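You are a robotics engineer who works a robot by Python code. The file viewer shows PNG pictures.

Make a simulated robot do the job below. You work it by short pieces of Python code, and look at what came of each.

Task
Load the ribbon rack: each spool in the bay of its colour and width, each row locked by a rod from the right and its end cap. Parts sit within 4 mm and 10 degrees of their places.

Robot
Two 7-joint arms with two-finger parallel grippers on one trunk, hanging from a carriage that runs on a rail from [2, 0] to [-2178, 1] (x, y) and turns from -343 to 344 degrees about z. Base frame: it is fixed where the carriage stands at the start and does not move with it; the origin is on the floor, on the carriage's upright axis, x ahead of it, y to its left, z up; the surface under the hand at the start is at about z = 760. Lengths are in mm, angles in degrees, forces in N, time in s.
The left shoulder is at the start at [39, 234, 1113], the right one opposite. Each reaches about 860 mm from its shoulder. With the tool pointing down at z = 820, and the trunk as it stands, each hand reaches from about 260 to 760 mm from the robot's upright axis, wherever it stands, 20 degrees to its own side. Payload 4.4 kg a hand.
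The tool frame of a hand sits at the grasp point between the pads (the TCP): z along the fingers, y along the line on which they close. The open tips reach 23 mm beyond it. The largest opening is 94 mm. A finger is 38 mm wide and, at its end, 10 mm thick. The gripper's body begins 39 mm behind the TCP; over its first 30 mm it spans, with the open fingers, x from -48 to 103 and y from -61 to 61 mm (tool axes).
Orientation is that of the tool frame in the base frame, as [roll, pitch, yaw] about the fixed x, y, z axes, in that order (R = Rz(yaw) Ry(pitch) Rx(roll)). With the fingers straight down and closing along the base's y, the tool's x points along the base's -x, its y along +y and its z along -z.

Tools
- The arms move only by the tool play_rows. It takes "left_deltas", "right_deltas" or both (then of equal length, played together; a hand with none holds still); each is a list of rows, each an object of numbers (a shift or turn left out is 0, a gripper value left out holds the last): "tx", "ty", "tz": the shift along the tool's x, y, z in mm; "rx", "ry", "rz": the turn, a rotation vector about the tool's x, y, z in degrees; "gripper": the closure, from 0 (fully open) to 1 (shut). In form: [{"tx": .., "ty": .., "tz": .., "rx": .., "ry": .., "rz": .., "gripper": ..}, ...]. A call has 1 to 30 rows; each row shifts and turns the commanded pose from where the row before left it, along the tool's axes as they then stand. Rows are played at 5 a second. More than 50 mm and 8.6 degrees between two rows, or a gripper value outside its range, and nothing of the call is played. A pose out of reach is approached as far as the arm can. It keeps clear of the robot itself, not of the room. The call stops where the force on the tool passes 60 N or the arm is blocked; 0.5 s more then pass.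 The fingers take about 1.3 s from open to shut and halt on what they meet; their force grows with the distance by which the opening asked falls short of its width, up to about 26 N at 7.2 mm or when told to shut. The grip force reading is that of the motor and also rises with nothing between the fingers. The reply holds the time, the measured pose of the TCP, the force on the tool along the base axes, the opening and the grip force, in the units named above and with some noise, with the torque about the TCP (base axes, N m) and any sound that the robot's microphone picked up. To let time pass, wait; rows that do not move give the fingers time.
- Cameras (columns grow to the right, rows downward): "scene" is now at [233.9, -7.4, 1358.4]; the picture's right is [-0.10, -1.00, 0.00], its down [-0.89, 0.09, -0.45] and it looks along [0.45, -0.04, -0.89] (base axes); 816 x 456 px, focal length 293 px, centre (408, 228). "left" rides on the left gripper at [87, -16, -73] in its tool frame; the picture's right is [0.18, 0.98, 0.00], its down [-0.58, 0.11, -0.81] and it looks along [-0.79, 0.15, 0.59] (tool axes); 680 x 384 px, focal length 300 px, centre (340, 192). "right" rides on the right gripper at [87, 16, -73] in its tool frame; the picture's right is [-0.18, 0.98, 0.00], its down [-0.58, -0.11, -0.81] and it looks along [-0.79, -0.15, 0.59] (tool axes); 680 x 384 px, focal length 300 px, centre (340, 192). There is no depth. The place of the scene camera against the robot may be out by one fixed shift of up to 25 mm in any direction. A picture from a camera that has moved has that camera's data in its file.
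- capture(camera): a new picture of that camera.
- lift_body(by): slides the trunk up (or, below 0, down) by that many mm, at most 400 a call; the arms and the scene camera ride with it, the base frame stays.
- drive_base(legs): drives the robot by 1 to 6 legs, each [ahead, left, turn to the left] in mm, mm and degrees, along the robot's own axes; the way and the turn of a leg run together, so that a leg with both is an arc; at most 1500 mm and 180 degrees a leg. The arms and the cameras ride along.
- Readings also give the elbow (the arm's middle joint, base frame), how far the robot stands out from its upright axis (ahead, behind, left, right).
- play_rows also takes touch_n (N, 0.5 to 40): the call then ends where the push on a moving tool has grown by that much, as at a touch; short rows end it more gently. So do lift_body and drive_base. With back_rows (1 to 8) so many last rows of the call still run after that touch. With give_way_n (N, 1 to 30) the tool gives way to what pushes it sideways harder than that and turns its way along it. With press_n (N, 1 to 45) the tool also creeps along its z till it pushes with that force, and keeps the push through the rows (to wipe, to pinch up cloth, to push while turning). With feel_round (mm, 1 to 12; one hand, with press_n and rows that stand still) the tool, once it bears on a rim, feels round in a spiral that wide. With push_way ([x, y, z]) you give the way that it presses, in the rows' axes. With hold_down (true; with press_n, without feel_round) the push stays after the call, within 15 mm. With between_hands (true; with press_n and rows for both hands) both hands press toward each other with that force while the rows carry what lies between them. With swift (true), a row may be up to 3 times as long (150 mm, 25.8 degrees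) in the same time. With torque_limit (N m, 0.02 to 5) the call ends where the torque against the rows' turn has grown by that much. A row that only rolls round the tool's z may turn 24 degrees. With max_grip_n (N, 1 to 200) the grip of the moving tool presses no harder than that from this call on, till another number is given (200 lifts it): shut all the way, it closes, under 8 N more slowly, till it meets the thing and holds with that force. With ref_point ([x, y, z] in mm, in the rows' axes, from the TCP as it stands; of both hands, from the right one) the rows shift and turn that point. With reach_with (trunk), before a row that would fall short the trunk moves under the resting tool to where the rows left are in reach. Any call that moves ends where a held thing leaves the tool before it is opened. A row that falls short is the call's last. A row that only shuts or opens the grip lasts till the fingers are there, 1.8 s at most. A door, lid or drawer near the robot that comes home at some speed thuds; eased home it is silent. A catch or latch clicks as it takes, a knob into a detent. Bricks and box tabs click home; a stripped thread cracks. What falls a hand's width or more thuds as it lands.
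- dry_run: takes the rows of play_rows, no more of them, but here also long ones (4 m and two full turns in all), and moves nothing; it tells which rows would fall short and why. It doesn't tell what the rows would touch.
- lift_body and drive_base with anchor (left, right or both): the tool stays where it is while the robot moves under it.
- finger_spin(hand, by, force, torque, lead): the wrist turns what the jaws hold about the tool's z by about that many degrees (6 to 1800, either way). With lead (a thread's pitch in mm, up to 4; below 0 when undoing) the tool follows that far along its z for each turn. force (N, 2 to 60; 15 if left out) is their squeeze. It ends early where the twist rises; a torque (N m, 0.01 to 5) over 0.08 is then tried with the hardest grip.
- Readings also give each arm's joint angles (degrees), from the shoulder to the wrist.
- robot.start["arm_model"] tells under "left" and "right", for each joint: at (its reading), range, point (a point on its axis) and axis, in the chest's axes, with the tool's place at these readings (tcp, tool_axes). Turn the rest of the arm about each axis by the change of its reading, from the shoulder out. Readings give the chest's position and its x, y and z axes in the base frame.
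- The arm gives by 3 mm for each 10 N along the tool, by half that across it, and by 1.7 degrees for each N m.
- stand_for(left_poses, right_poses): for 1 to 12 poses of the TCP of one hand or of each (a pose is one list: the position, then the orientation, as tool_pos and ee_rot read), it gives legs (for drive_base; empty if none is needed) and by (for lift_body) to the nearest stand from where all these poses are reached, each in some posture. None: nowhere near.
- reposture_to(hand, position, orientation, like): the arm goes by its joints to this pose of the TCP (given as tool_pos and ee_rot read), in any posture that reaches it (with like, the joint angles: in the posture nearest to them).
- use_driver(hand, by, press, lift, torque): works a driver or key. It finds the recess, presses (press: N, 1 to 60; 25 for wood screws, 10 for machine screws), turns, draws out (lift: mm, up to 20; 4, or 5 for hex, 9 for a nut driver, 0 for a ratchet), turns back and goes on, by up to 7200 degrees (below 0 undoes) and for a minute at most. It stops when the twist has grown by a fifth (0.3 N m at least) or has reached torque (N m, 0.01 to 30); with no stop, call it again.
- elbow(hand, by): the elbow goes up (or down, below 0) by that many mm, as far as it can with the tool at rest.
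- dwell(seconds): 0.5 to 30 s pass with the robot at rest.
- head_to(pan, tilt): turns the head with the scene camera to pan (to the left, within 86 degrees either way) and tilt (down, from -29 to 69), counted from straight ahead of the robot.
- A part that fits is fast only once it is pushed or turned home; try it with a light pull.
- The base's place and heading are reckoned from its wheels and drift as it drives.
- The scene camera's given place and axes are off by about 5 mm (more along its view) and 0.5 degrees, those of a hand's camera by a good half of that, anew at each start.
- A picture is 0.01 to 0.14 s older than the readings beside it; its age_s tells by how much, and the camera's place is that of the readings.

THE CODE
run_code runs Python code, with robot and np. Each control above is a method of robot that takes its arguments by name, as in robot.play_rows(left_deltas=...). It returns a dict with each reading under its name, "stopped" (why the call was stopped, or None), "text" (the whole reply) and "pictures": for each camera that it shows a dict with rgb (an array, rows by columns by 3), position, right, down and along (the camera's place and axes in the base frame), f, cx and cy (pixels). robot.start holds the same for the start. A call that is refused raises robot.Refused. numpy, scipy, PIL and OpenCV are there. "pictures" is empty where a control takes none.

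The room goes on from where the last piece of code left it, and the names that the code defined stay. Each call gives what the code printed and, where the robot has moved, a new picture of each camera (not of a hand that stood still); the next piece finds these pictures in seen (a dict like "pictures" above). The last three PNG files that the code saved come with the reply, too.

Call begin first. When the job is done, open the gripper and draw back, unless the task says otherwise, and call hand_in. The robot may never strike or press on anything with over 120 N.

Request:
begin()

```text
The code runs in /workdir/runs/start0.
time_s: 0.0
left_tool_pos: [448.2, 218.1, 1041.2]
left_ee_rot: [-179.9, 0.1, 179.9]
left_force: [0.7, -0.8, 0.4]
left_ft_torque: [0.03, -0.01, -0.03]
left_finger_gap: 94.2
left_gripper_force: 0.1
left_joint angles: [76.6, 45.4, -56.8, 117.2, 92.3, -115.2, 69.6]
left_elbow: [316.2, 483.8, 1065.9]
right_tool_pos: [566.7, -200.3, 1023.9]
right_ee_rot: [-180.0, 0.0, -180.0]
right_force: [-0.1, -1.1, 0.0]
right_ft_torque: [0.01, 0.03, 0.0]
right_finger_gap: 93.9
right_gripper_force: 0.2
right_joint angles: [76.8, 33.3, -57.4, 91.7, 78.6, -115.1, 52.6]
right_elbow: [362.7, -420.6, 1055.1]
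trunk travel left (down, up): [-250.0, 520.0]
robot x, y, heading: [-0.5, 2.2, -0.1]
stands out: [622.0, 94.0, 562.0, 502.0]
chest position: [-2.1, 0.1, 1112.9]
chest axes: [[1.0, 0.0, 0.0], [0.0, 1.0, 0.0], [0.0, 0.0, 1.0]]
head pan, tilt: [-5.6, 63.2]
at 0 s; pictures: scene, right, left
```

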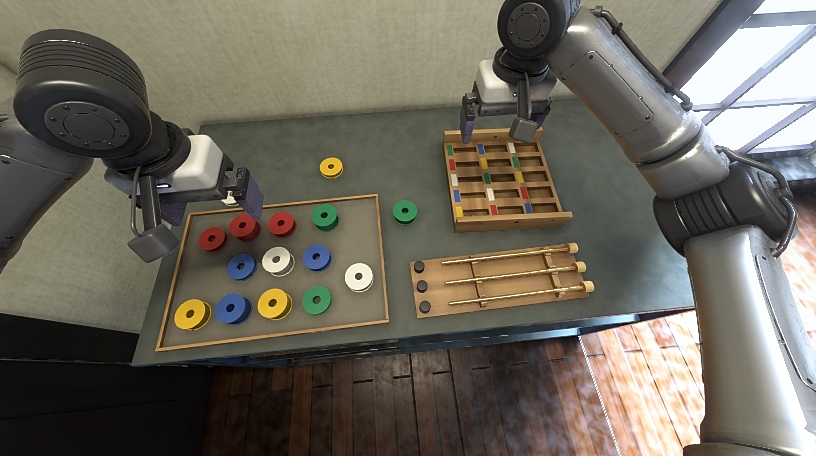

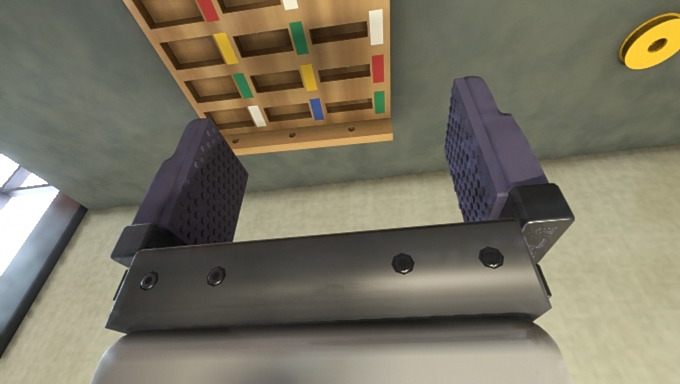

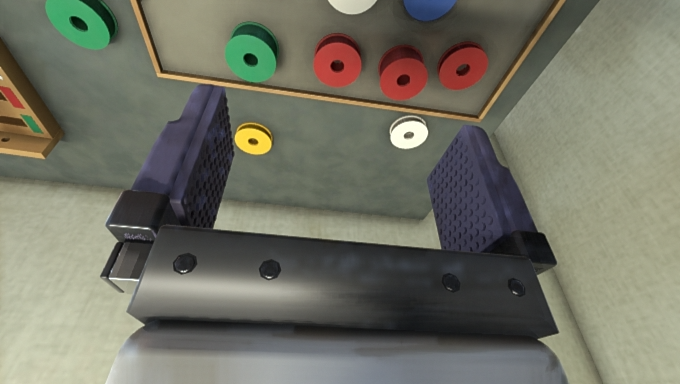

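```python
import numpy as np, cv2
from PIL import Image
s=robot.start
print(s.keys())
for k,v in s.items():
    if k not in('pictures','text'): print(k,v)
for c,p in s['pictures'].items():
    print(c,{k:v for k,v in p.items() if k!='rgb'})
def crop(p,x0,y0,x1,y1,sc,name):
    im=Image.fromarray(p['rgb'][y0:y1,x0:x1]).resize((int((x1-x0)*sc),int((y1-y0)*sc)),Image.LANCZOS); im.save(name)
crop(s['pictures']['scene'],390,110,620,330,5,'a.png')
crop(s['pictures']['scene'],140,140,430,360,4,'b.png')
```

```text
dict_keys(['stopped', 'text', 'time_s', 'left_tool_pos', 'left_ee_rot', 'left_force', 'left_ft_torque', 'left_finger_gap', 'left_gripper_force', 'left_joint angles', 'left_elbow', 'right_tool_pos', 'right_ee_rot', 'right_force', 'right_ft_torque', 'right_finger_gap', 'right_gripper_force', 'right_joint angles', 'right_elbow', 'trunk travel left (down, up)', 'robot x, y, heading', 'stands out', 'chest position', 'chest axes', 'head pan, tilt', 'pictures', 'arm_model'])
stopped None
time_s 0.0
left_tool_pos [448.2, 218.1, 1041.2]
left_ee_rot [-179.9, 0.1, 179.9]
left_force [0.7, -0.8, 0.4]
left_ft_torque [0.03, -0.01, -0.03]
left_finger_gap 94.2
left_gripper_force 0.1
left_joint angles [76.6, 45.4, -56.8, 117.2, 92.3, -115.2, 69.6]
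left_elbow [316.2, 483.8, 1065.9]
right_tool_pos [566.7, -200.3, 1023.9]
right_ee_rot [-180.0, 0.0, -180.0]
right_force [-0.1, -1.1, 0.0]
right_ft_torque [0.01, 0.03, 0.0]
right_finger_gap 93.9
right_gripper_force 0.2
right_joint angles [76.8, 33.3, -57.4, 91.7, 78.6, -115.1, 52.6]
right_elbow [362.7, -420.6, 1055.1]
trunk travel left (down, up) [-250.0, 520.0]
robot x, y, heading [-0.5, 2.2, -0.1]
stands out [622.0, 94.0, 562.0, 502.0]
chest position [-2.1, 0.1, 1112.9]
chest axes [[1.0, 0.0, 0.0], [0.0, 1.0, 0.0], [0.0, 0.0, 1.0]]
head pan, tilt [-5.6, 63.2]
arm_model {'left': {'at': [76.64, 45.42, -56.84, 117.21, 92.33, -115.17, 69.6], 'range': [[-66.0, 170.0], [-23.0, 147.0], [-147.0, 147.0], [2.0, 144.0], [-164.0, 164.0], [-115.0, 115.0], [-172.0, 172.0]], 'point': [[40.0, 161.4, 0.0], [40.0, 234.3, 0.0], [116.7, 314.4, -18.2], [317.9, 482.7, -48.4], [379.9, 405.7, -3.0], [449.8, 218.0, 91.1], [449.8, 218.0, 36.1]], 'axis': [[0.0, -1.0, 0.0], [0.231, 0.0, 0.9729], [-0.683, -0.7122, 0.1622], [0.1856, -0.384, -0.9045], [-0.3159, 0.8483, -0.4249], [-0.9372, -0.3487, 0.0007], [0.0008, -0.0001, 1.0]], 'slides': [False, False, False, False, False, False, False], 'tcp': [449.7, 218.0, -70.9], 'tool_axes': [[-1.0, -0.0002, 0.0008], [-0.0002, 1.0, 0.0001], [-0.0008, 0.0001, -1.0]]}, 'right': {'at': [76.82, 33.33, -57.42, 91.67, 78.62, -115.11, 52.61], 'range': [[-66.0, 170.0], [-23.0, 147.0], [-147.0, 147.0], [2.0, 144.0], [-164.0, 164.0], [-115.0, 115.0], [-172.0, 172.0]], 'point': [[40.0, -161.4, 0.0], [40.0, -234.4, 0.0], [131.4, -296.1, -21.4], [362.6, -418.1, -58.2], [445.8, -359.7, -19.7], [567.4, -200.4, 74.2], [567.5, -200.4, 19.2]], 'axis': [[0.0, -1.0, 0.0], [-0.2281, 0.0, -0.9736], [0.8135, -0.5495, -0.1906], [-0.0959, -0.4499, 0.8879], [0.5496, 0.7198, 0.4241], [0.7946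, -0.6071, 0.0005], [0.0002, -0.0006, -1.0]], 'slides': [False, False, False, False, False, False, False], 'tcp': [567.5, -200.5, -87.8], 'tool_axes': [[-1.0, -0.0001, -0.0002], [-0.0001, 1.0, -0.0006], [0.0002, -0.0006, -1.0]]}}
scene {'position': array([ 233.9,   -7.4, 1358.4]), 'right': array([-0.0971, -0.9953,  0.    ]), 'down': array([-0.8885,  0.0867, -0.4507]), 'along': array([ 0.4486, -0.0438, -0.8927]), 'f': 293.3, 'cx': 408.0, 'cy': 228.0, 'age_s': 0.033}
right {'position': array([ 478.2, -183.7, 1098.7]), 'right': array([ 1.844e-01,  9.828e-01, -2.000e-04]), 'down': array([ 0.5811, -0.1088,  0.8065]), 'along': array([ 0.7927, -0.1488, -0.5913]), 'f': 300.5, 'cx': 340.0, 'cy': 192.0, 'age_s': 0.041}
left {'position': array([ 361.3,  200. , 1116.3]), 'right': array([-1.846e-01,  9.829e-01, -6.000e-04]), 'down': array([0.5817, 0.1097, 0.806 ]), 'along': array([ 0.7922,  0.1484, -0.5919]), 'f': 300.5, 'cx': 340.0, 'cy': 192.0, 'age_s': 0.034}
at 0 s; pictures: a.png, b.png
```

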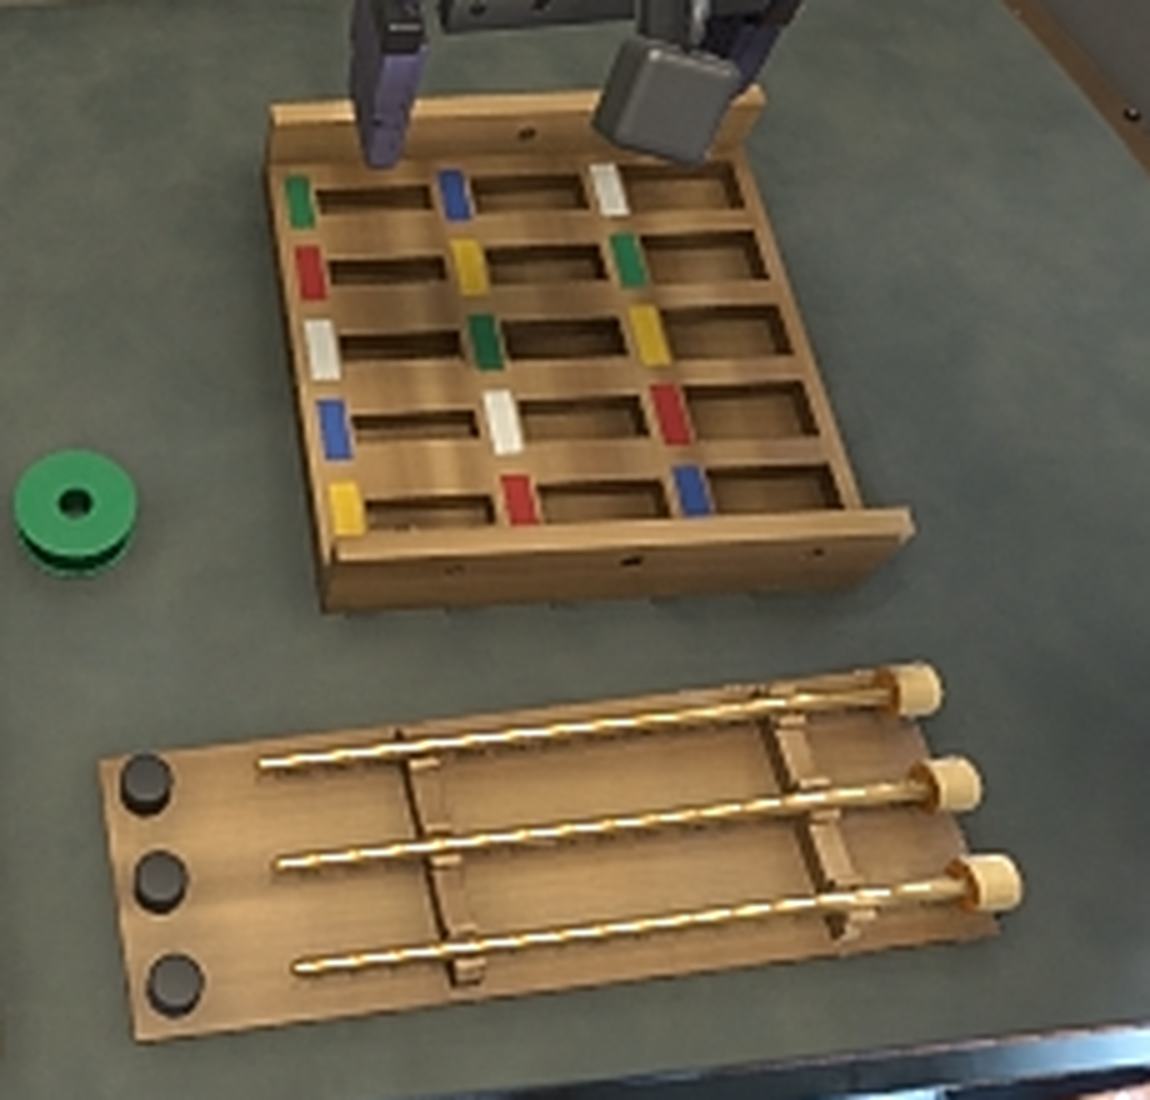

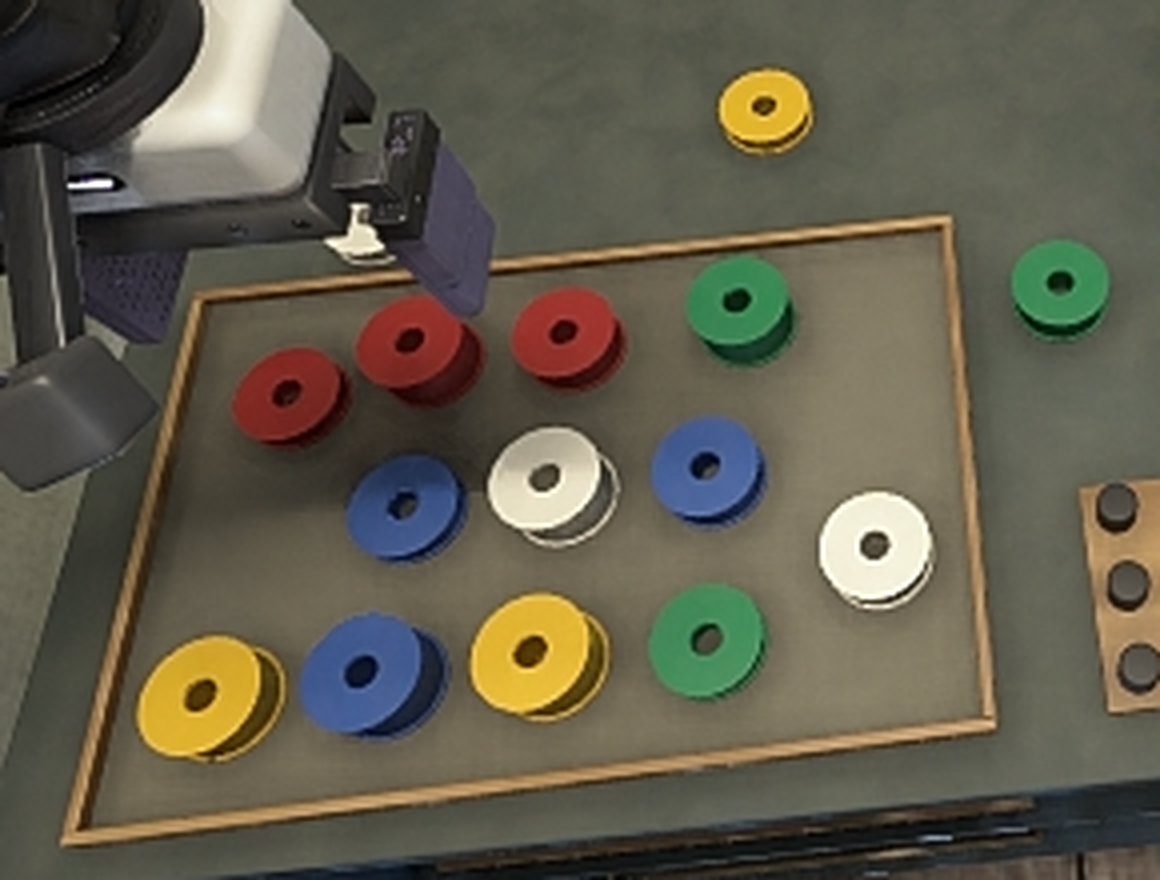

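```python
import time
from scipy.spatial.transform import Rotation as Rot
np.set_printoptions(precision=1,suppress=True,linewidth=160)
def ray(p,u,v):
    d=np.array(p['along'])+np.array(p['right'])*(u-p['cx'])/p['f']+np.array(p['down'])*(v-p['cy'])/p['f']
    return np.array(p['position']),d/np.linalg.norm(d)
def hit(p,u,v,z):
    o,d=ray(p,u,v); return o+d*(z-o[2])/d[2]
def proj(p,X):
    X=np.asarray(X,float)-p['position']; z=X@p['along']
    return np.stack([p['cx']+p['f']*(X@p['right'])/z,p['cy']+p['f']*(X@p['down'])/z],-1)
def tri(obs):
    A=np.zeros((3,3));b=np.zeros(3)
    for p,u,v in obs:
        o,d=ray(p,u,v);M=np.eye(3)-np.outer(d,d);A+=M;b+=M@o
    X=np.linalg.solve(A,b)
    return X,[np.round(proj(p,X)-[u,v],1).tolist() for p,u,v in obs]
P0=s['pictures']
sc=P0['scene']
def A(u,v): return 390+u/5,110+v/5
for n,(u,v),z in [('rack near-left bottom',(325,610),760),('near wall top L',(335,548),810),('near wall top R',(912,520),810),('far wall top L',(272,110),810),('far top R',(765,95),810),
  ('lab green',(300,202),785),('lab yellow',(346,507),785),('lab white',(608,190),785),('lab blue',(692,490),785),
  ('cap1',(146,780),780),('cap3',(176,982),780),('rod1 tip',(260,766),785),('rod1 knob',(915,688),785),('rod3 tip',(295,968),785),('rod3 knob',(990,882),785)]:
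    print(n,hit(sc,*A(u,v),z))
for u,v in [(132,365),(203,124),(690,310),(580,98)]: print('table',hit(sc,u,v,760))
print(tri([(sc,331,166.3),(P0['left'],253,141),(P0['right'],657,45)]))
print(tri([(sc,324,214.7),(P0['left'],250,59)]))
print(tri([(sc,*A(300,202)),(P0['right'],379,102)]))
print(tri([(sc,*A(608,190)),(P0['right'],257,116)]))
print(tri([(sc,*A(528,133)),(P0['right'],292,135)]))
```

```text
rack near-left bottom [ 514.1 -142.   760. ]
near wall top L [ 519.3 -139.9  810. ]
near wall top R [ 508.7 -388.8  810. ]
far wall top L [ 769.2 -151.4  810. ]
far top R [ 755.1 -400.7  810. ]
lab green [ 730.4 -162.5  785. ]
lab yellow [ 552.6 -154.5  785. ]
lab white [ 723.  -319.5  785. ]
lab blue [ 546.1 -312.3  785. ]
cap1 [434.5 -50.3 780. ]
cap3 [351.2 -52.5 780. ]
rod1 tip [434.2 -97.5 785. ]
rod1 knob [ 441.8 -378.9  785. ]
rod3 tip [351.  -98.7 785. ]
rod3 knob [ 357.7 -379.4  785. ]
table [301.7 498.8 760. ]
table [912.8 499.7 760. ]
table [ 296.7 -581.   760. ]
table [ 912.2 -582.5  760. ]
(array([712.7, 131.2, 774.5]), [[2.9, 1.3], [2.5, 0.8], [3.6, 2.2]])
(array([550. , 138.8, 818.8]), [[0.2, 1.4], [-0.0, 3.2]])
(array([ 767.6, -177.1,  733.1]), [[0.7, 2.1], [1.5, 3.9]])
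(array([ 694.8, -314.1,  813.9]), [[4.6, 0.8], [9.3, 1.1]])
(array([ 880.3, -354.4,  650.5]), [[0.8, 2.1], [1.9, 3.1]])
at 0 s; pictures: none, as the robot has not moved
```

```python
import pickle
ST={'r':s}
def upd(r):
    ST['r']=r
    if r.get('stopped'): print('STOPPED:',r['stopped'])
    return r
def RM(e): return Rot.from_euler('xyz',e,degrees=True).as_matrix()
def EU(R): return Rot.from_matrix(R).as_euler('xyz',degrees=True)
def Rx(a): return Rot.from_euler('x',a,degrees=True).as_matrix()
def Ry(a): return Rot.from_euler('y',a,degrees=True).as_matrix()
def Rz(a): return Rot.from_euler('z',a,degrees=True).as_matrix()
RD=np.diag([-1.,1,-1])
def pose(h,r=None):
    r=r or ST['r']; return np.array(r[h+'_tool_pos'],float),RM(r[h+'_ee_rot'])
def mkrows(p0,R0,p1,R1,step=40,ang=7.5,n=None):
    p0=np.asarray(p0,float);p1=np.asarray(p1,float)
    rv=Rot.from_matrix(R0.T@R1).as_rotvec(degrees=True)
    if n is None: n=int(max(1,np.ceil(np.linalg.norm(p1-p0)/step),np.ceil(np.linalg.norm(rv)/ang)))
    rows=[];R=R0.copy();dR=Rot.from_rotvec(rv/n,degrees=True).as_matrix()
    for i in range(n):
        t=R.T@((p1-p0)/n)
        rows.append(dict(tx=float(t[0]),ty=float(t[1]),tz=float(t[2]),rx=float(rv[0]/n),ry=float(rv[1]/n),rz=float(rv[2]/n)))
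        R=R@dR
    return rows
def pathrows(h,wps,step=40,ang=7.5):
    p,R=pose(h);rows=[]
    for q,Q in wps:
        Q=R if Q is None else Q
        rows+=mkrows(p,R,q,Q,step,ang);p=np.asarray(q,float);R=Q
    return rows
def status(h):
    r=ST['r']
    print(h,'pos',r[h+'_tool_pos'],'rot',r[h+'_ee_rot'],'F',r[h+'_force'],'T',r[h+'_ft_torque'],'gap',r[h+'_finger_gap'],'gf',r[h+'_gripper_force'],'\n   q',r[h+'_joint angles'],'elb',r[h+'_elbow'],'t',r['time_s'])
def play(h,rows,**kw):
    for i in range(0,len(rows),30):
        r=upd(robot.play_rows(**{h+'_deltas':rows[i:i+30]},**kw))
        if r.get('stopped'): break
    return r
def go(h,p,R=None,step=40,ang=7.5,**kw):
    return play(h,pathrows(h,[(p,R)],step,ang),**kw)
def dry(h,wps):
    rows=pathrows(h,wps,step=400,ang=60)
    return robot.dry_run(**{h+'_deltas':rows})['text']
r=upd(robot.lift_body(by=150));print(r['text'])
print(r.keys())
print(dry('right',[([600,-270,950],Ry(30)@RD)]))
print(dry('left',[([480,230,980],Ry(30)@RD)]))
```

```text
time_s: 2.5
left_tool_pos: [447.9, 219.3, 1191.3]
left_ee_rot: [-179.9, 0.0, 179.9]
left_force: [0.1, -0.9, 0.3]
left_ft_torque: [0.03, 0.03, 0.0]
left_finger_gap: 94.2
left_gripper_force: 0.0
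left_joint angles: [76.8, 45.5, -57.0, 117.2, 92.4, -115.1, 69.6]
left_elbow: [316.1, 481.2, 1214.8]
right_tool_pos: [566.4, -201.1, 1173.5]
right_ee_rot: [-180.0, 0.0, -180.0]
right_force: [-1.0, 0.0, 0.2]
right_ft_torque: [0.02, 0.01, -0.01]
right_finger_gap: 93.9
right_gripper_force: 0.1
right_joint angles: [76.8, 33.3, -57.5, 91.6, 78.6, -115.1, 52.6]
right_elbow: [363.4, -418.0, 1203.5]
trunk travel left (down, up): [-400.0, 370.0]
robot x, y, heading: [-0.5, 2.2, -0.1]
stands out: [622.0, 94.0, 562.0, 502.0]
chest position: [-1.7, 0.2, 1262.9]
chest axes: [[1.0, 0.0, -0.0002], [0.0, 1.0, 0.0], [0.0002, 0.0, 1.0]]
head pan, tilt: [-5.6, 63.2]
dict_keys(['stopped', 'text', 'time_s', 'left_tool_pos', 'left_ee_rot', 'left_force', 'left_ft_torque', 'left_finger_gap', 'left_gripper_force', 'left_joint angles', 'left_elbow', 'right_tool_pos', 'right_ee_rot', 'right_force', 'right_ft_torque', 'right_finger_gap', 'right_gripper_force', 'right_joint angles', 'right_elbow', 'trunk travel left (down, up)', 'robot x, y, heading', 'stands out', 'chest position', 'chest axes', 'head pan, tilt', 'pictures'])
every row is in reach
every row is in reach
at 2 s; pictures: scene, right, left
```

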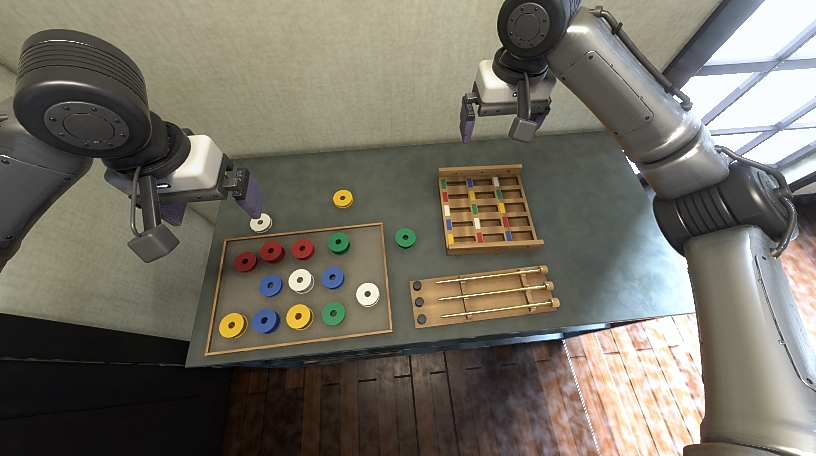

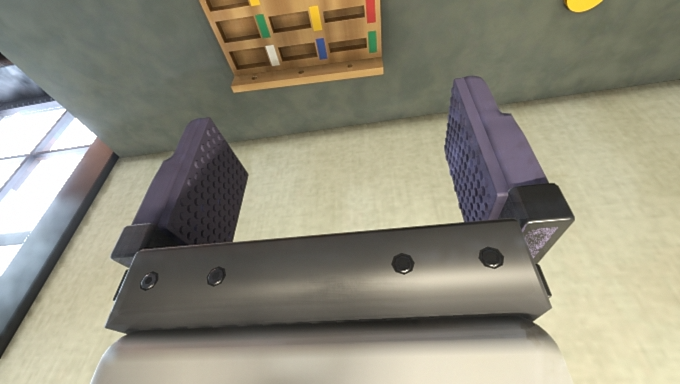

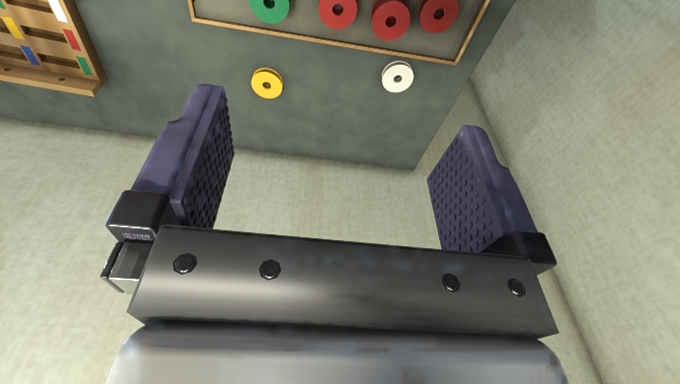

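```python
PIC={}
def snap(cam,name):
    r=robot.capture(camera=cam)
    p=dict(r['pictures'][cam])
    if 'left_tool_pos' in r: ST['r']=r
    if cam!='scene': p['tp'],p['tR']=pose(cam)
    p['cam']=cam
    PIC[name]=p; return p
def show(p,name='a.png',sc=2,box=None):
    im=p['rgb'] if isinstance(p,dict) else p
    if box is None: box=(0,0,im.shape[1],im.shape[0])
    x0,y0,x1,y1=box
    Image.fromarray(im[y0:y1,x0:x1]).resize((int((x1-x0)*sc),int((y1-y0)*sc)),Image.LANCZOS).save(name)
PIC['s0']=P0['scene'];PIC['s1']=seen['scene']
go('right',[620,-270,930],Ry(30)@RD);status('right')
go('left',[470,230,950],Ry(30)@RD);status('left')
r=robot.capture(camera='right');print(r.keys())
show(snap('right','r1'),'a.png');show(snap('left','l1'),'b.png')
```

```text
right pos [619.0, -271.4, 931.2] rot [179.8, -30.1, -180.0] F [0.1, 0.4, 0.1] T [0.02, 0.02, 0.03] gap 93.9 gf 0.1 
   q [71.6, 17.3, -81.3, 31.1, 85.4, -105.7, 14.0] elb [387.8, -316.8, 1156.6] t 4.3
left pos [467.4, 230.1, 950.0] rot [179.9, -30.0, 179.8] F [0.5, -0.4, 1.0] T [0.01, 0.0, -0.01] gap 94.2 gf 0.2 
   q [67.4, 40.8, -84.4, 90.1, 95.7, -100.5, 50.1] elb [319.6, 455.5, 1149.7] t 6.2
dict_keys(['stopped', 'text', 'taken', 'pictures'])
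at 6 s; pictures: scene, right, left, a.png, b.png
```

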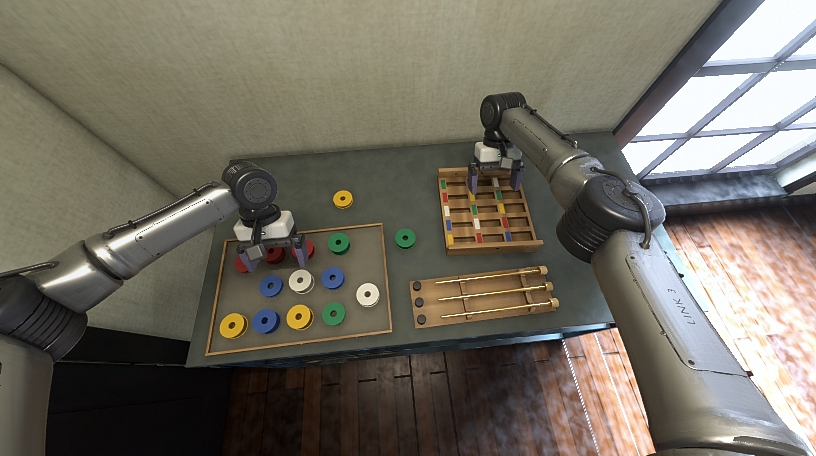

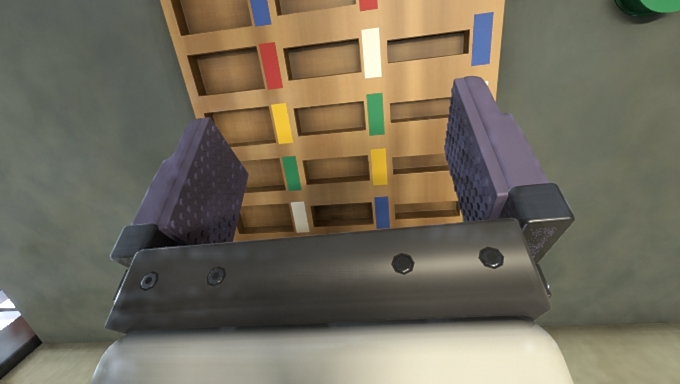

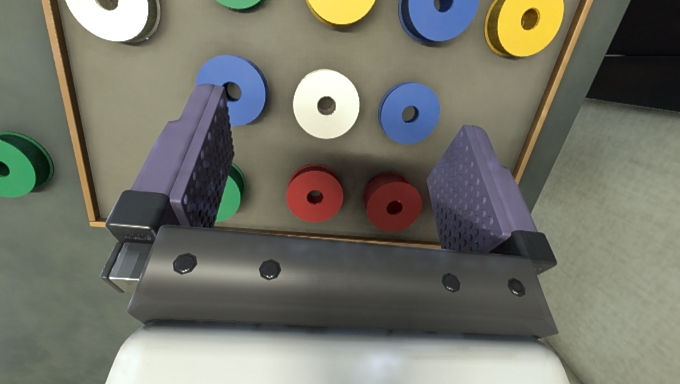

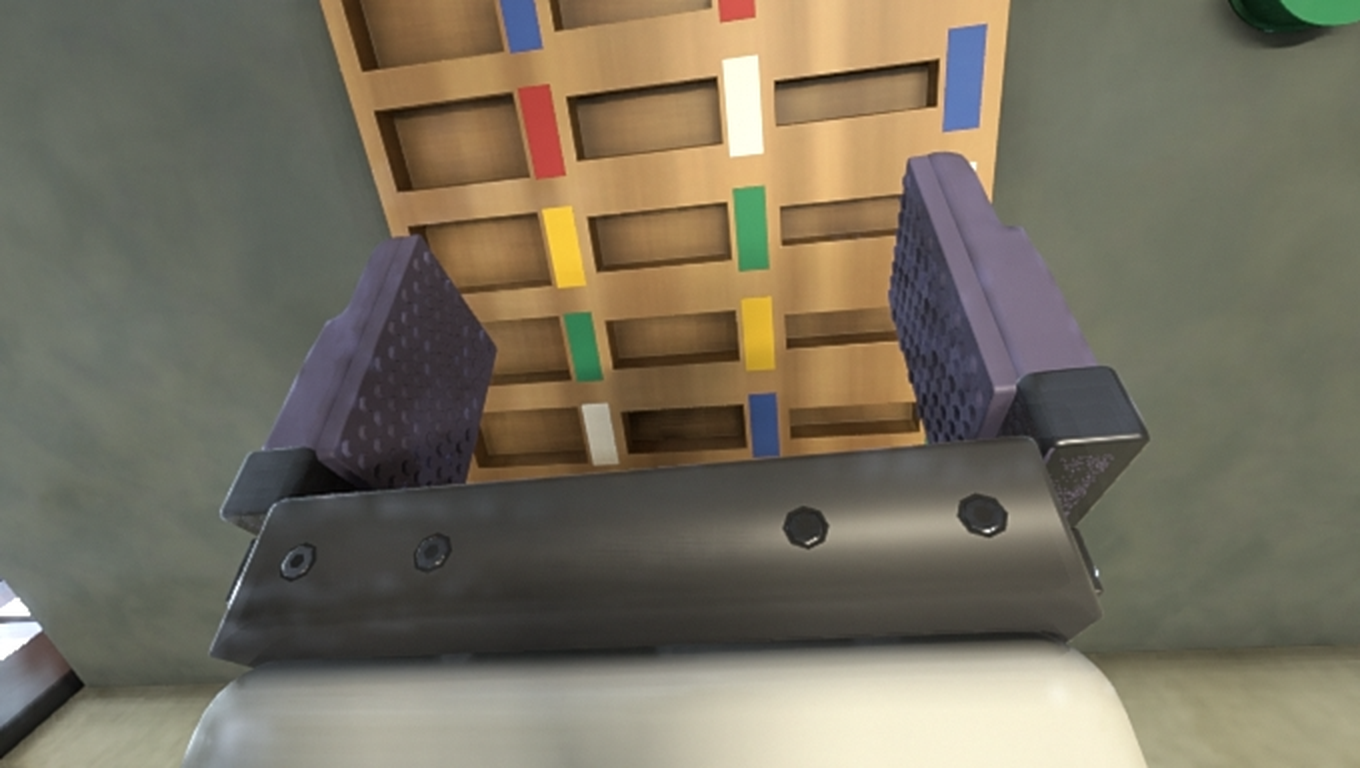

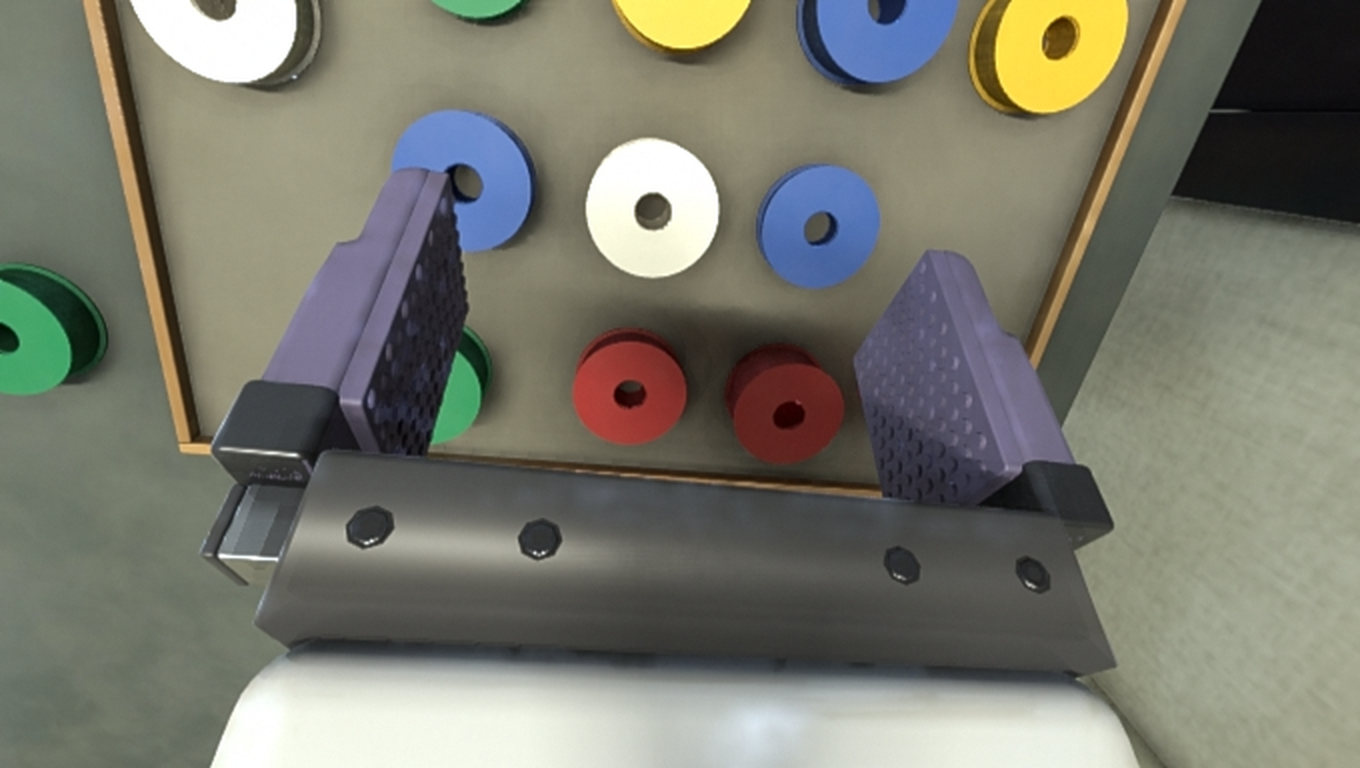

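```python
views={'r2':([570,-275,960],Ry(30)@RD),'r3':([540,-200,930],Rz(-25)@Ry(20)@RD),'r4':([540,-360,930],Rz(25)@Ry(20)@RD),'r5':([450,-275,900],Ry(5)@RD),'r6':([420,-275,850],Ry(0)@RD)}
for k,(p,R) in views.items():
    print(k,dry('right',[(p,R)]))
    go('right',p,R); robot.dwell(seconds=0.5); upd(robot.dwell(seconds=0.5)); snap('right',k); status('right')
show(PIC['r2'],'a.png');show(PIC['r5'],'b.png');show(PIC['r6'],'c.png')
```

```text
r2 every row is in reach
right pos [569.7, -274.0, 961.7] rot [180.0, -30.4, -179.9] F [-0.3, 0.3, -0.5] T [0.03, 0.02, 0.0] gap 93.9 gf 0.0 
   q [71.7, 31.5, -82.6, 60.8, 92.5, -106.8, 30.4] elb [358.3, -408.0, 1162.3] t 8.1
r3 every row is in reach
right pos [540.7, -199.8, 929.8] rot [-179.8, -19.9, 154.9] F [0.3, 0.2, -0.2] T [0.02, -0.02, -0.04] gap 93.9 gf 0.1 
   q [65.0, 34.7, -78.5, 78.9, 89.0, -90.8, 67.3] elb [334.1, -422.4, 1131.2] t 10.4
r4 every row is in reach
right pos [538.9, -359.6, 926.1] rot [179.8, -19.8, -154.8] F [0.0, -0.3, 0.4] T [-0.02, -0.03, 0.0] gap 93.9 gf 0.0 
   q [69.9, 45.2, -87.0, 76.4, 81.3, -95.5, 6.9] elb [304.5, -480.9, 1165.1] t 13.2
r5 every row is in reach
right pos [452.1, -274.6, 903.2] rot [-179.8, -4.9, -179.8] F [0.5, 0.3, -1.0] T [0.01, 0.0, -0.02] gap 93.9 gf 0.0 
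   q [60.1, 52.8, -83.4, 105.9, 71.7, -81.4, 53.4] elb [259.2, -513.7, 1143.7] t 15.4
r6 every row is in reach
right pos [420.1, -274.8, 849.8] rot [179.8, -0.2, 179.7] F [-0.3, 1.1, -0.2] T [0.0, 0.02, -0.02] gap 93.9 gf 0.0 
   q [54.1, 54.6, -86.8, 108.9, 61.4, -72.5, 58.4] elb [238.7, -523.8, 1123.4] t 17.2
at 17 s; pictures: scene, right, a.png, b.png, c.png
```

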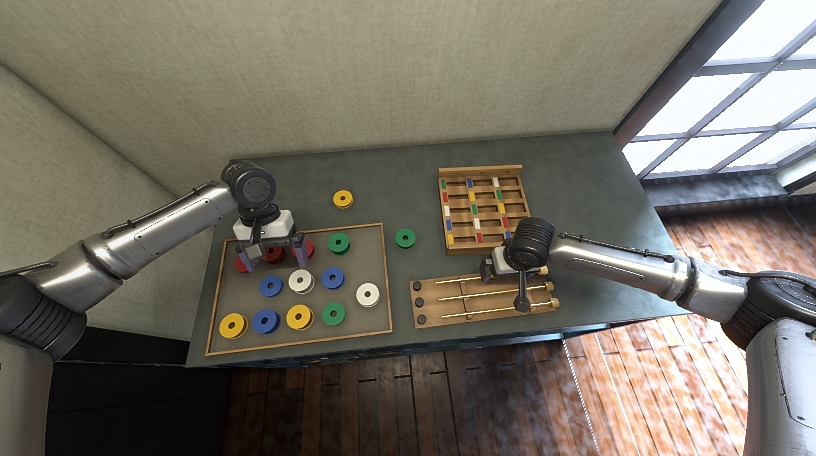

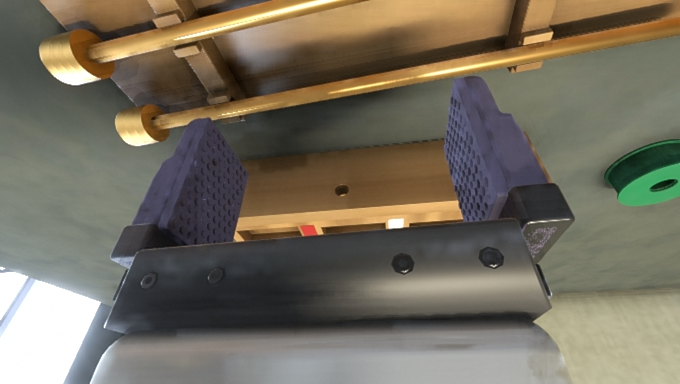

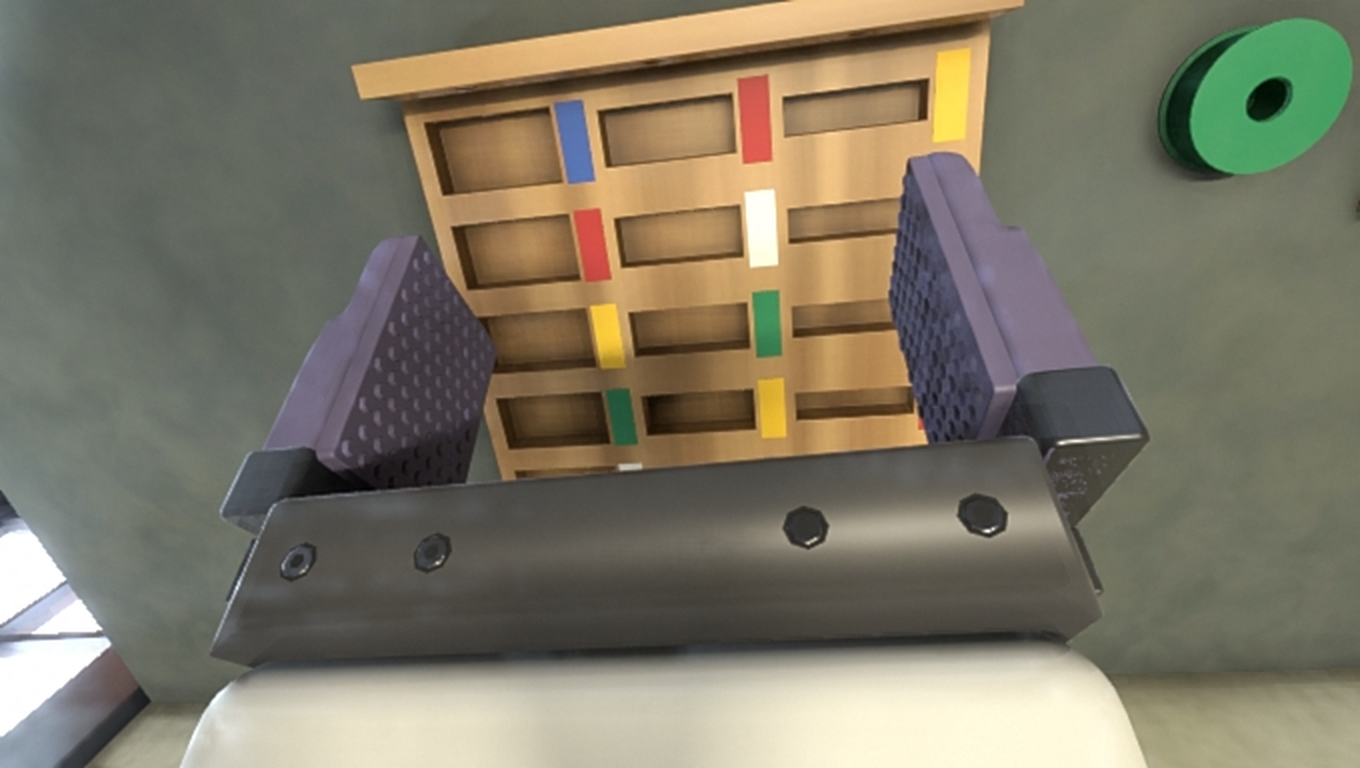

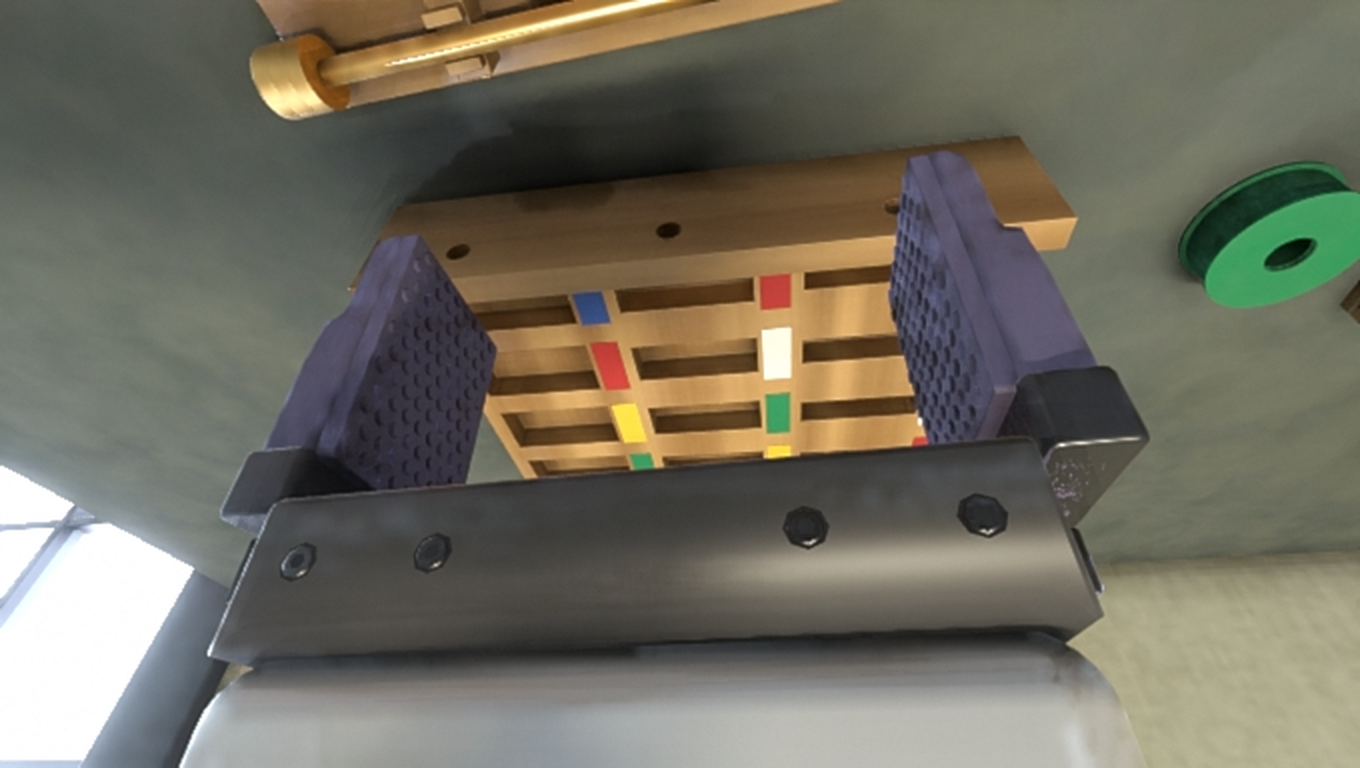

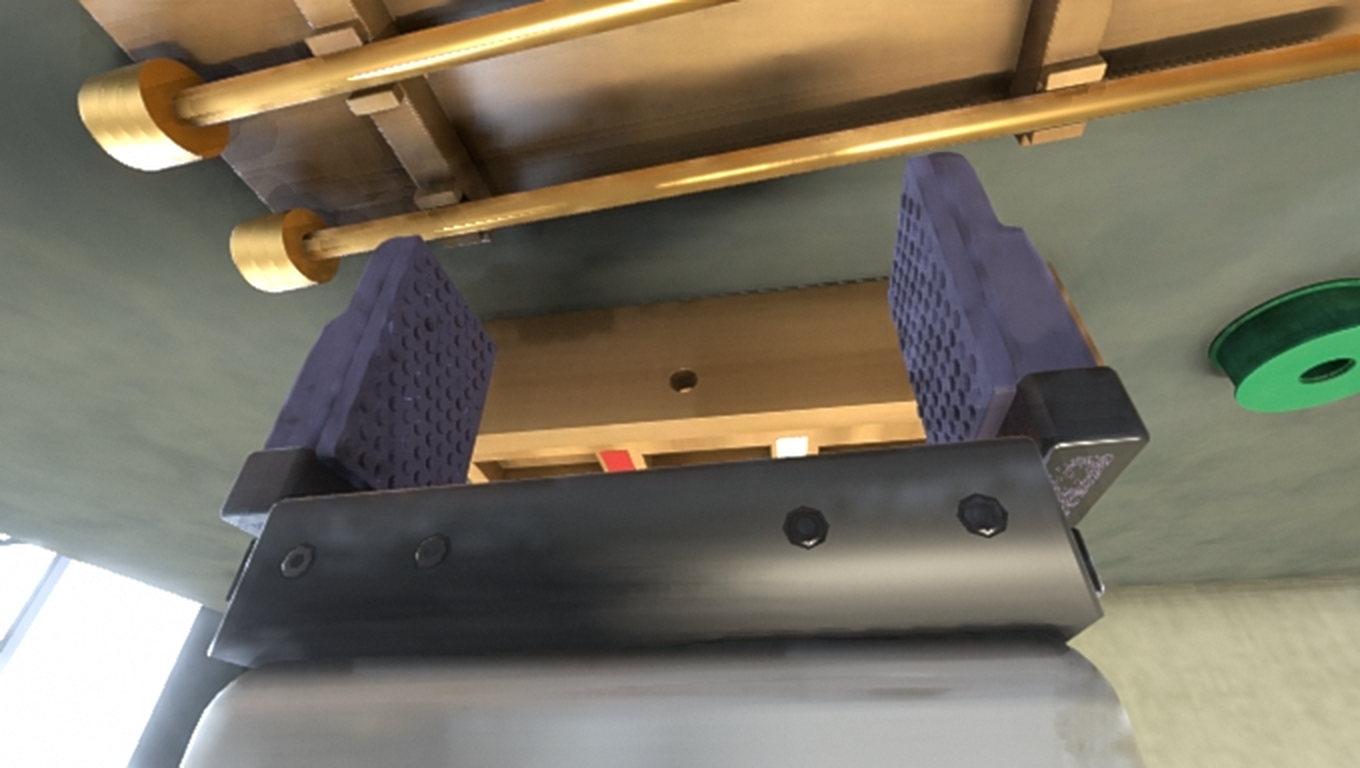

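```python
def T(*a):
    X,e=tri([(PIC[n],u/2,v/2) for n,u,v in a]); return X,e
print('white lab',T(('r1',742,105),('r2',761,228),('r5',777,353)))
print('red lab(wide)',T(('r1',541,131),('r2',592,245),('r5',610,365)))
print('hole mid',T(('r5',668,230),('r6',683,380)))
print('wall top corner -y inner/outer',T(('r2',352,66),('r5',349,288)))
print('green spool',T(('r2',1269,99),('r5',1290,253),('r6',1325,370)))
print('knob1 root',T(('r5',325,71),('r6',311,245)))
show(PIC['r3'],'a.png');show(PIC['r4'],'b.png')
for k in ['r1','r2','r3','r4','r5','r6']:
    p=PIC[k]; Rc=np.stack([p['right'],p['down'],p['along']],1)
    print(k,p['tR'].T@(p['position']-p['tp']),np.round(p['tR'].T@Rc,3).T.tolist())
```

```text
white lab (array([ 578.4, -254. ,  784.4]), [[-0.6, -0.1], [-0.8, 0.4], [1.2, -0.2]])
red lab(wide) (array([ 574.8, -334.4,  783.4]), [[-0.5, -0.2], [-0.8, 0.3], [1.2, -0.3]])
hole mid (array([ 490.8, -288.9,  802.8]), [[0.8, -0.1], [-0.9, 0.1]])
wall top corner -y inner/outer (array([ 487.6, -405.4,  814.9]), [[-1.0, -0.2], [1.0, -0.2]])
green spool (array([557.7, -50.7, 782.4]), [[-2.5, 0.5], [1.6, 1.4], [0.9, -1.0]])
knob1 root (array([ 426.3, -385.5,  787.6]), [[0.9, 0.2], [-0.9, -0.0]])
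r1 [ 86.4  17.4 -74.5] [[-0.184, 0.983, 0.003], [-0.583, -0.107, -0.805], [-0.791, -0.149, 0.593]]
r2 [ 87.2  17.2 -72.3] [[-0.186, 0.983, -0.002], [-0.58, -0.112, -0.807], [-0.793, -0.149, 0.591]]
r3 [ 87.9  16.  -73.3] [[-0.182, 0.983, 0.001], [-0.582, -0.107, -0.806], [-0.792, -0.148, 0.592]]
r4 [ 87.4  16.  -74.8] [[-0.183, 0.983, -0.0], [-0.582, -0.109, -0.806], [-0.792, -0.147, 0.592]]
r5 [ 87.8  14.8 -71.3] [[-0.184, 0.983, -0.0], [-0.581, -0.109, -0.807], [-0.793, -0.148, 0.591]]
r6 [ 87.3  15.4 -72.6] [[-0.185, 0.983, -0.0], [-0.58, -0.109, -0.807], [-0.793, -0.149, 0.59]]
at 17 s; pictures: a.png, b.png
```

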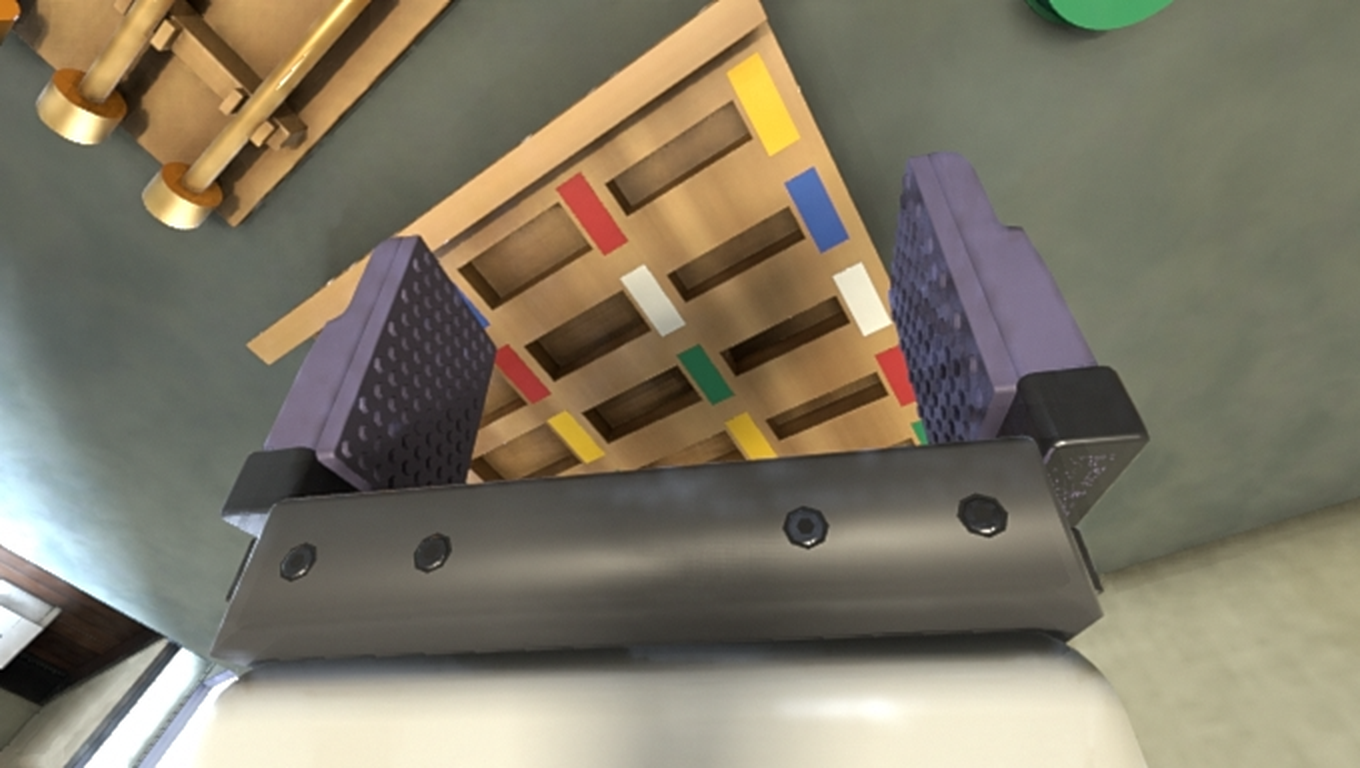

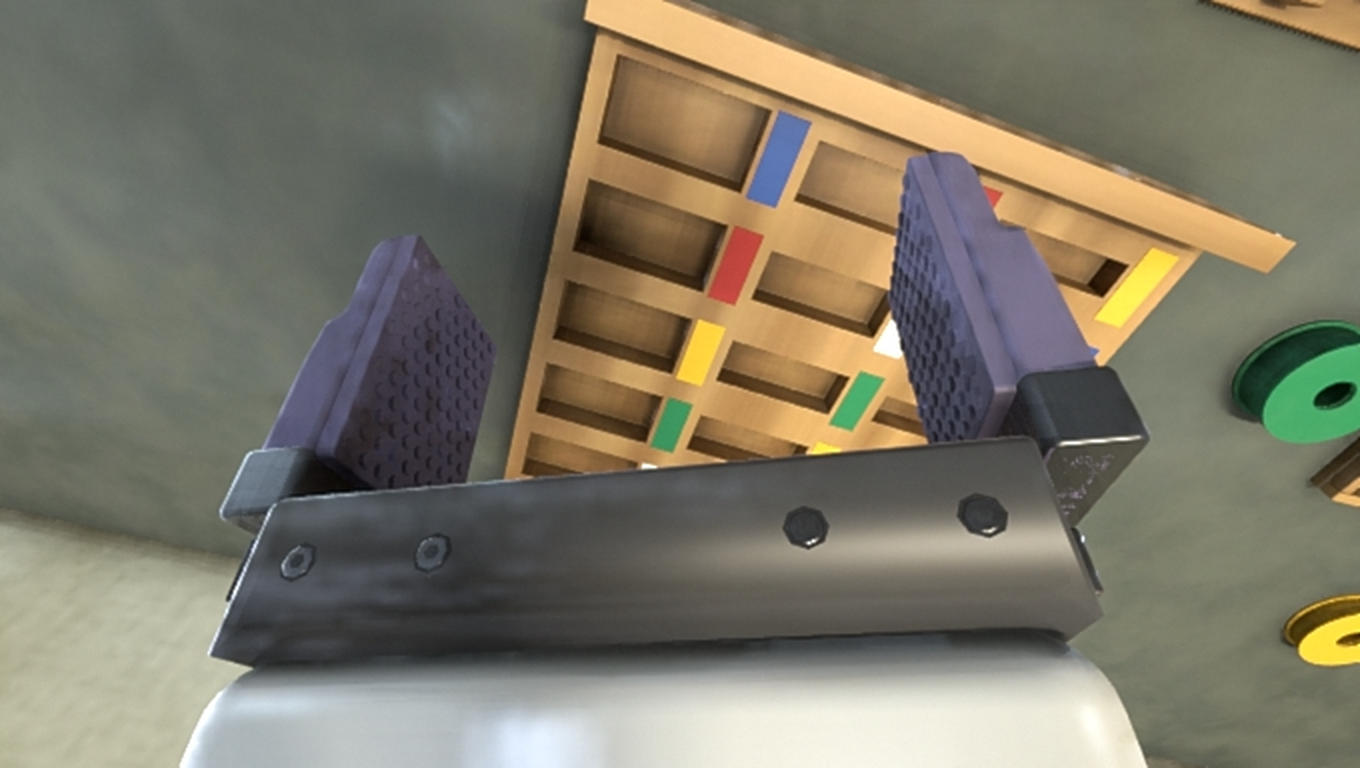

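```python
def rect(p,x0,x1,y0,y1,z,res=4,grid=10,yaw=0,org=(0,0)):
    # image up=+x, right=-y
    xs=np.arange(x1,x0,-1/res);ys=np.arange(y1,y0,-1/res)
    Y,X=np.meshgrid(ys,xs);c,sn=np.cos(np.radians(yaw)),np.sin(np.radians(yaw))
    W=np.stack([org[0]+c*X-sn*Y,org[1]+sn*X+c*Y,np.full_like(X,z)],-1)
    uv=proj(p,W).astype(np.float32)
    im=cv2.remap(p['rgb'],uv[...,0]-0.5,uv[...,1]-0.5,cv2.INTER_CUBIC)
    if grid:
        for x in np.arange(np.ceil(x0/grid)*grid,x1,grid):
            r_=int((x1-x)*res);cv2.line(im,(0,r_),(8,r_),(255,0,255),1)
            if x%(2*grid)==0: cv2.putText(im,str(int(x)),(10,r_+4),0,0.4,(255,0,255),1)
        for y in np.arange(np.ceil(y0/grid)*grid,y1,grid):
            c_=int((y1-y)*res);cv2.line(im,(c_,0),(c_,8),(255,0,255),1)
            if y%(2*grid)==0: cv2.putText(im,str(int(y)),(c_-14,20),0,0.4,(255,0,255),1)
    return im
for k,n in (('r1','a.png'),('r2','b.png')):
    Image.fromarray(rect(PIC[k],480,760,-430,-140,784)).save(n)
for i in range(4):
    p=robot.capture(camera='right')['pictures']['right'];print(np.array(p['position']).tolist(),np.array(p['along']).tolist())
for i in range(4):
    r=upd(robot.dwell(seconds=0.5));p=robot.capture(camera='right')['pictures']['right'];print(r['right_tool_pos'],r['right_ee_rot'],np.array(p['position']).tolist(),np.array(p['along']).tolist())
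```

```text
[333.1, -259.2, 922.8] [0.7905, -0.151, -0.5937]
[333.1, -259.2, 922.8] [0.7905, -0.151, -0.5937]
[333.1, -259.2, 922.8] [0.7905, -0.151, -0.5937]
[333.1, -259.2, 922.8] [0.7905, -0.151, -0.5937]
[420.1, -274.7, 849.8] [179.8, -0.2, 179.7] [333.1, -259.2, 922.8] [0.7905, -0.1509, -0.5937]
[420.1, -274.7, 849.7] [179.8, -0.2, 179.7] [333.1, -259.2, 922.8] [0.7905, -0.1509, -0.5937]
[420.1, -274.7, 849.7] [179.8, -0.2, 179.7] [333.1, -259.2, 922.8] [0.7905, -0.1509, -0.5937]
[420.1, -274.8, 849.7] [179.8, -0.2, 179.7] [333.1, -259.2, 922.8] [0.7905, -0.1509, -0.5937]
at 19 s; pictures: scene, a.png, b.png
```

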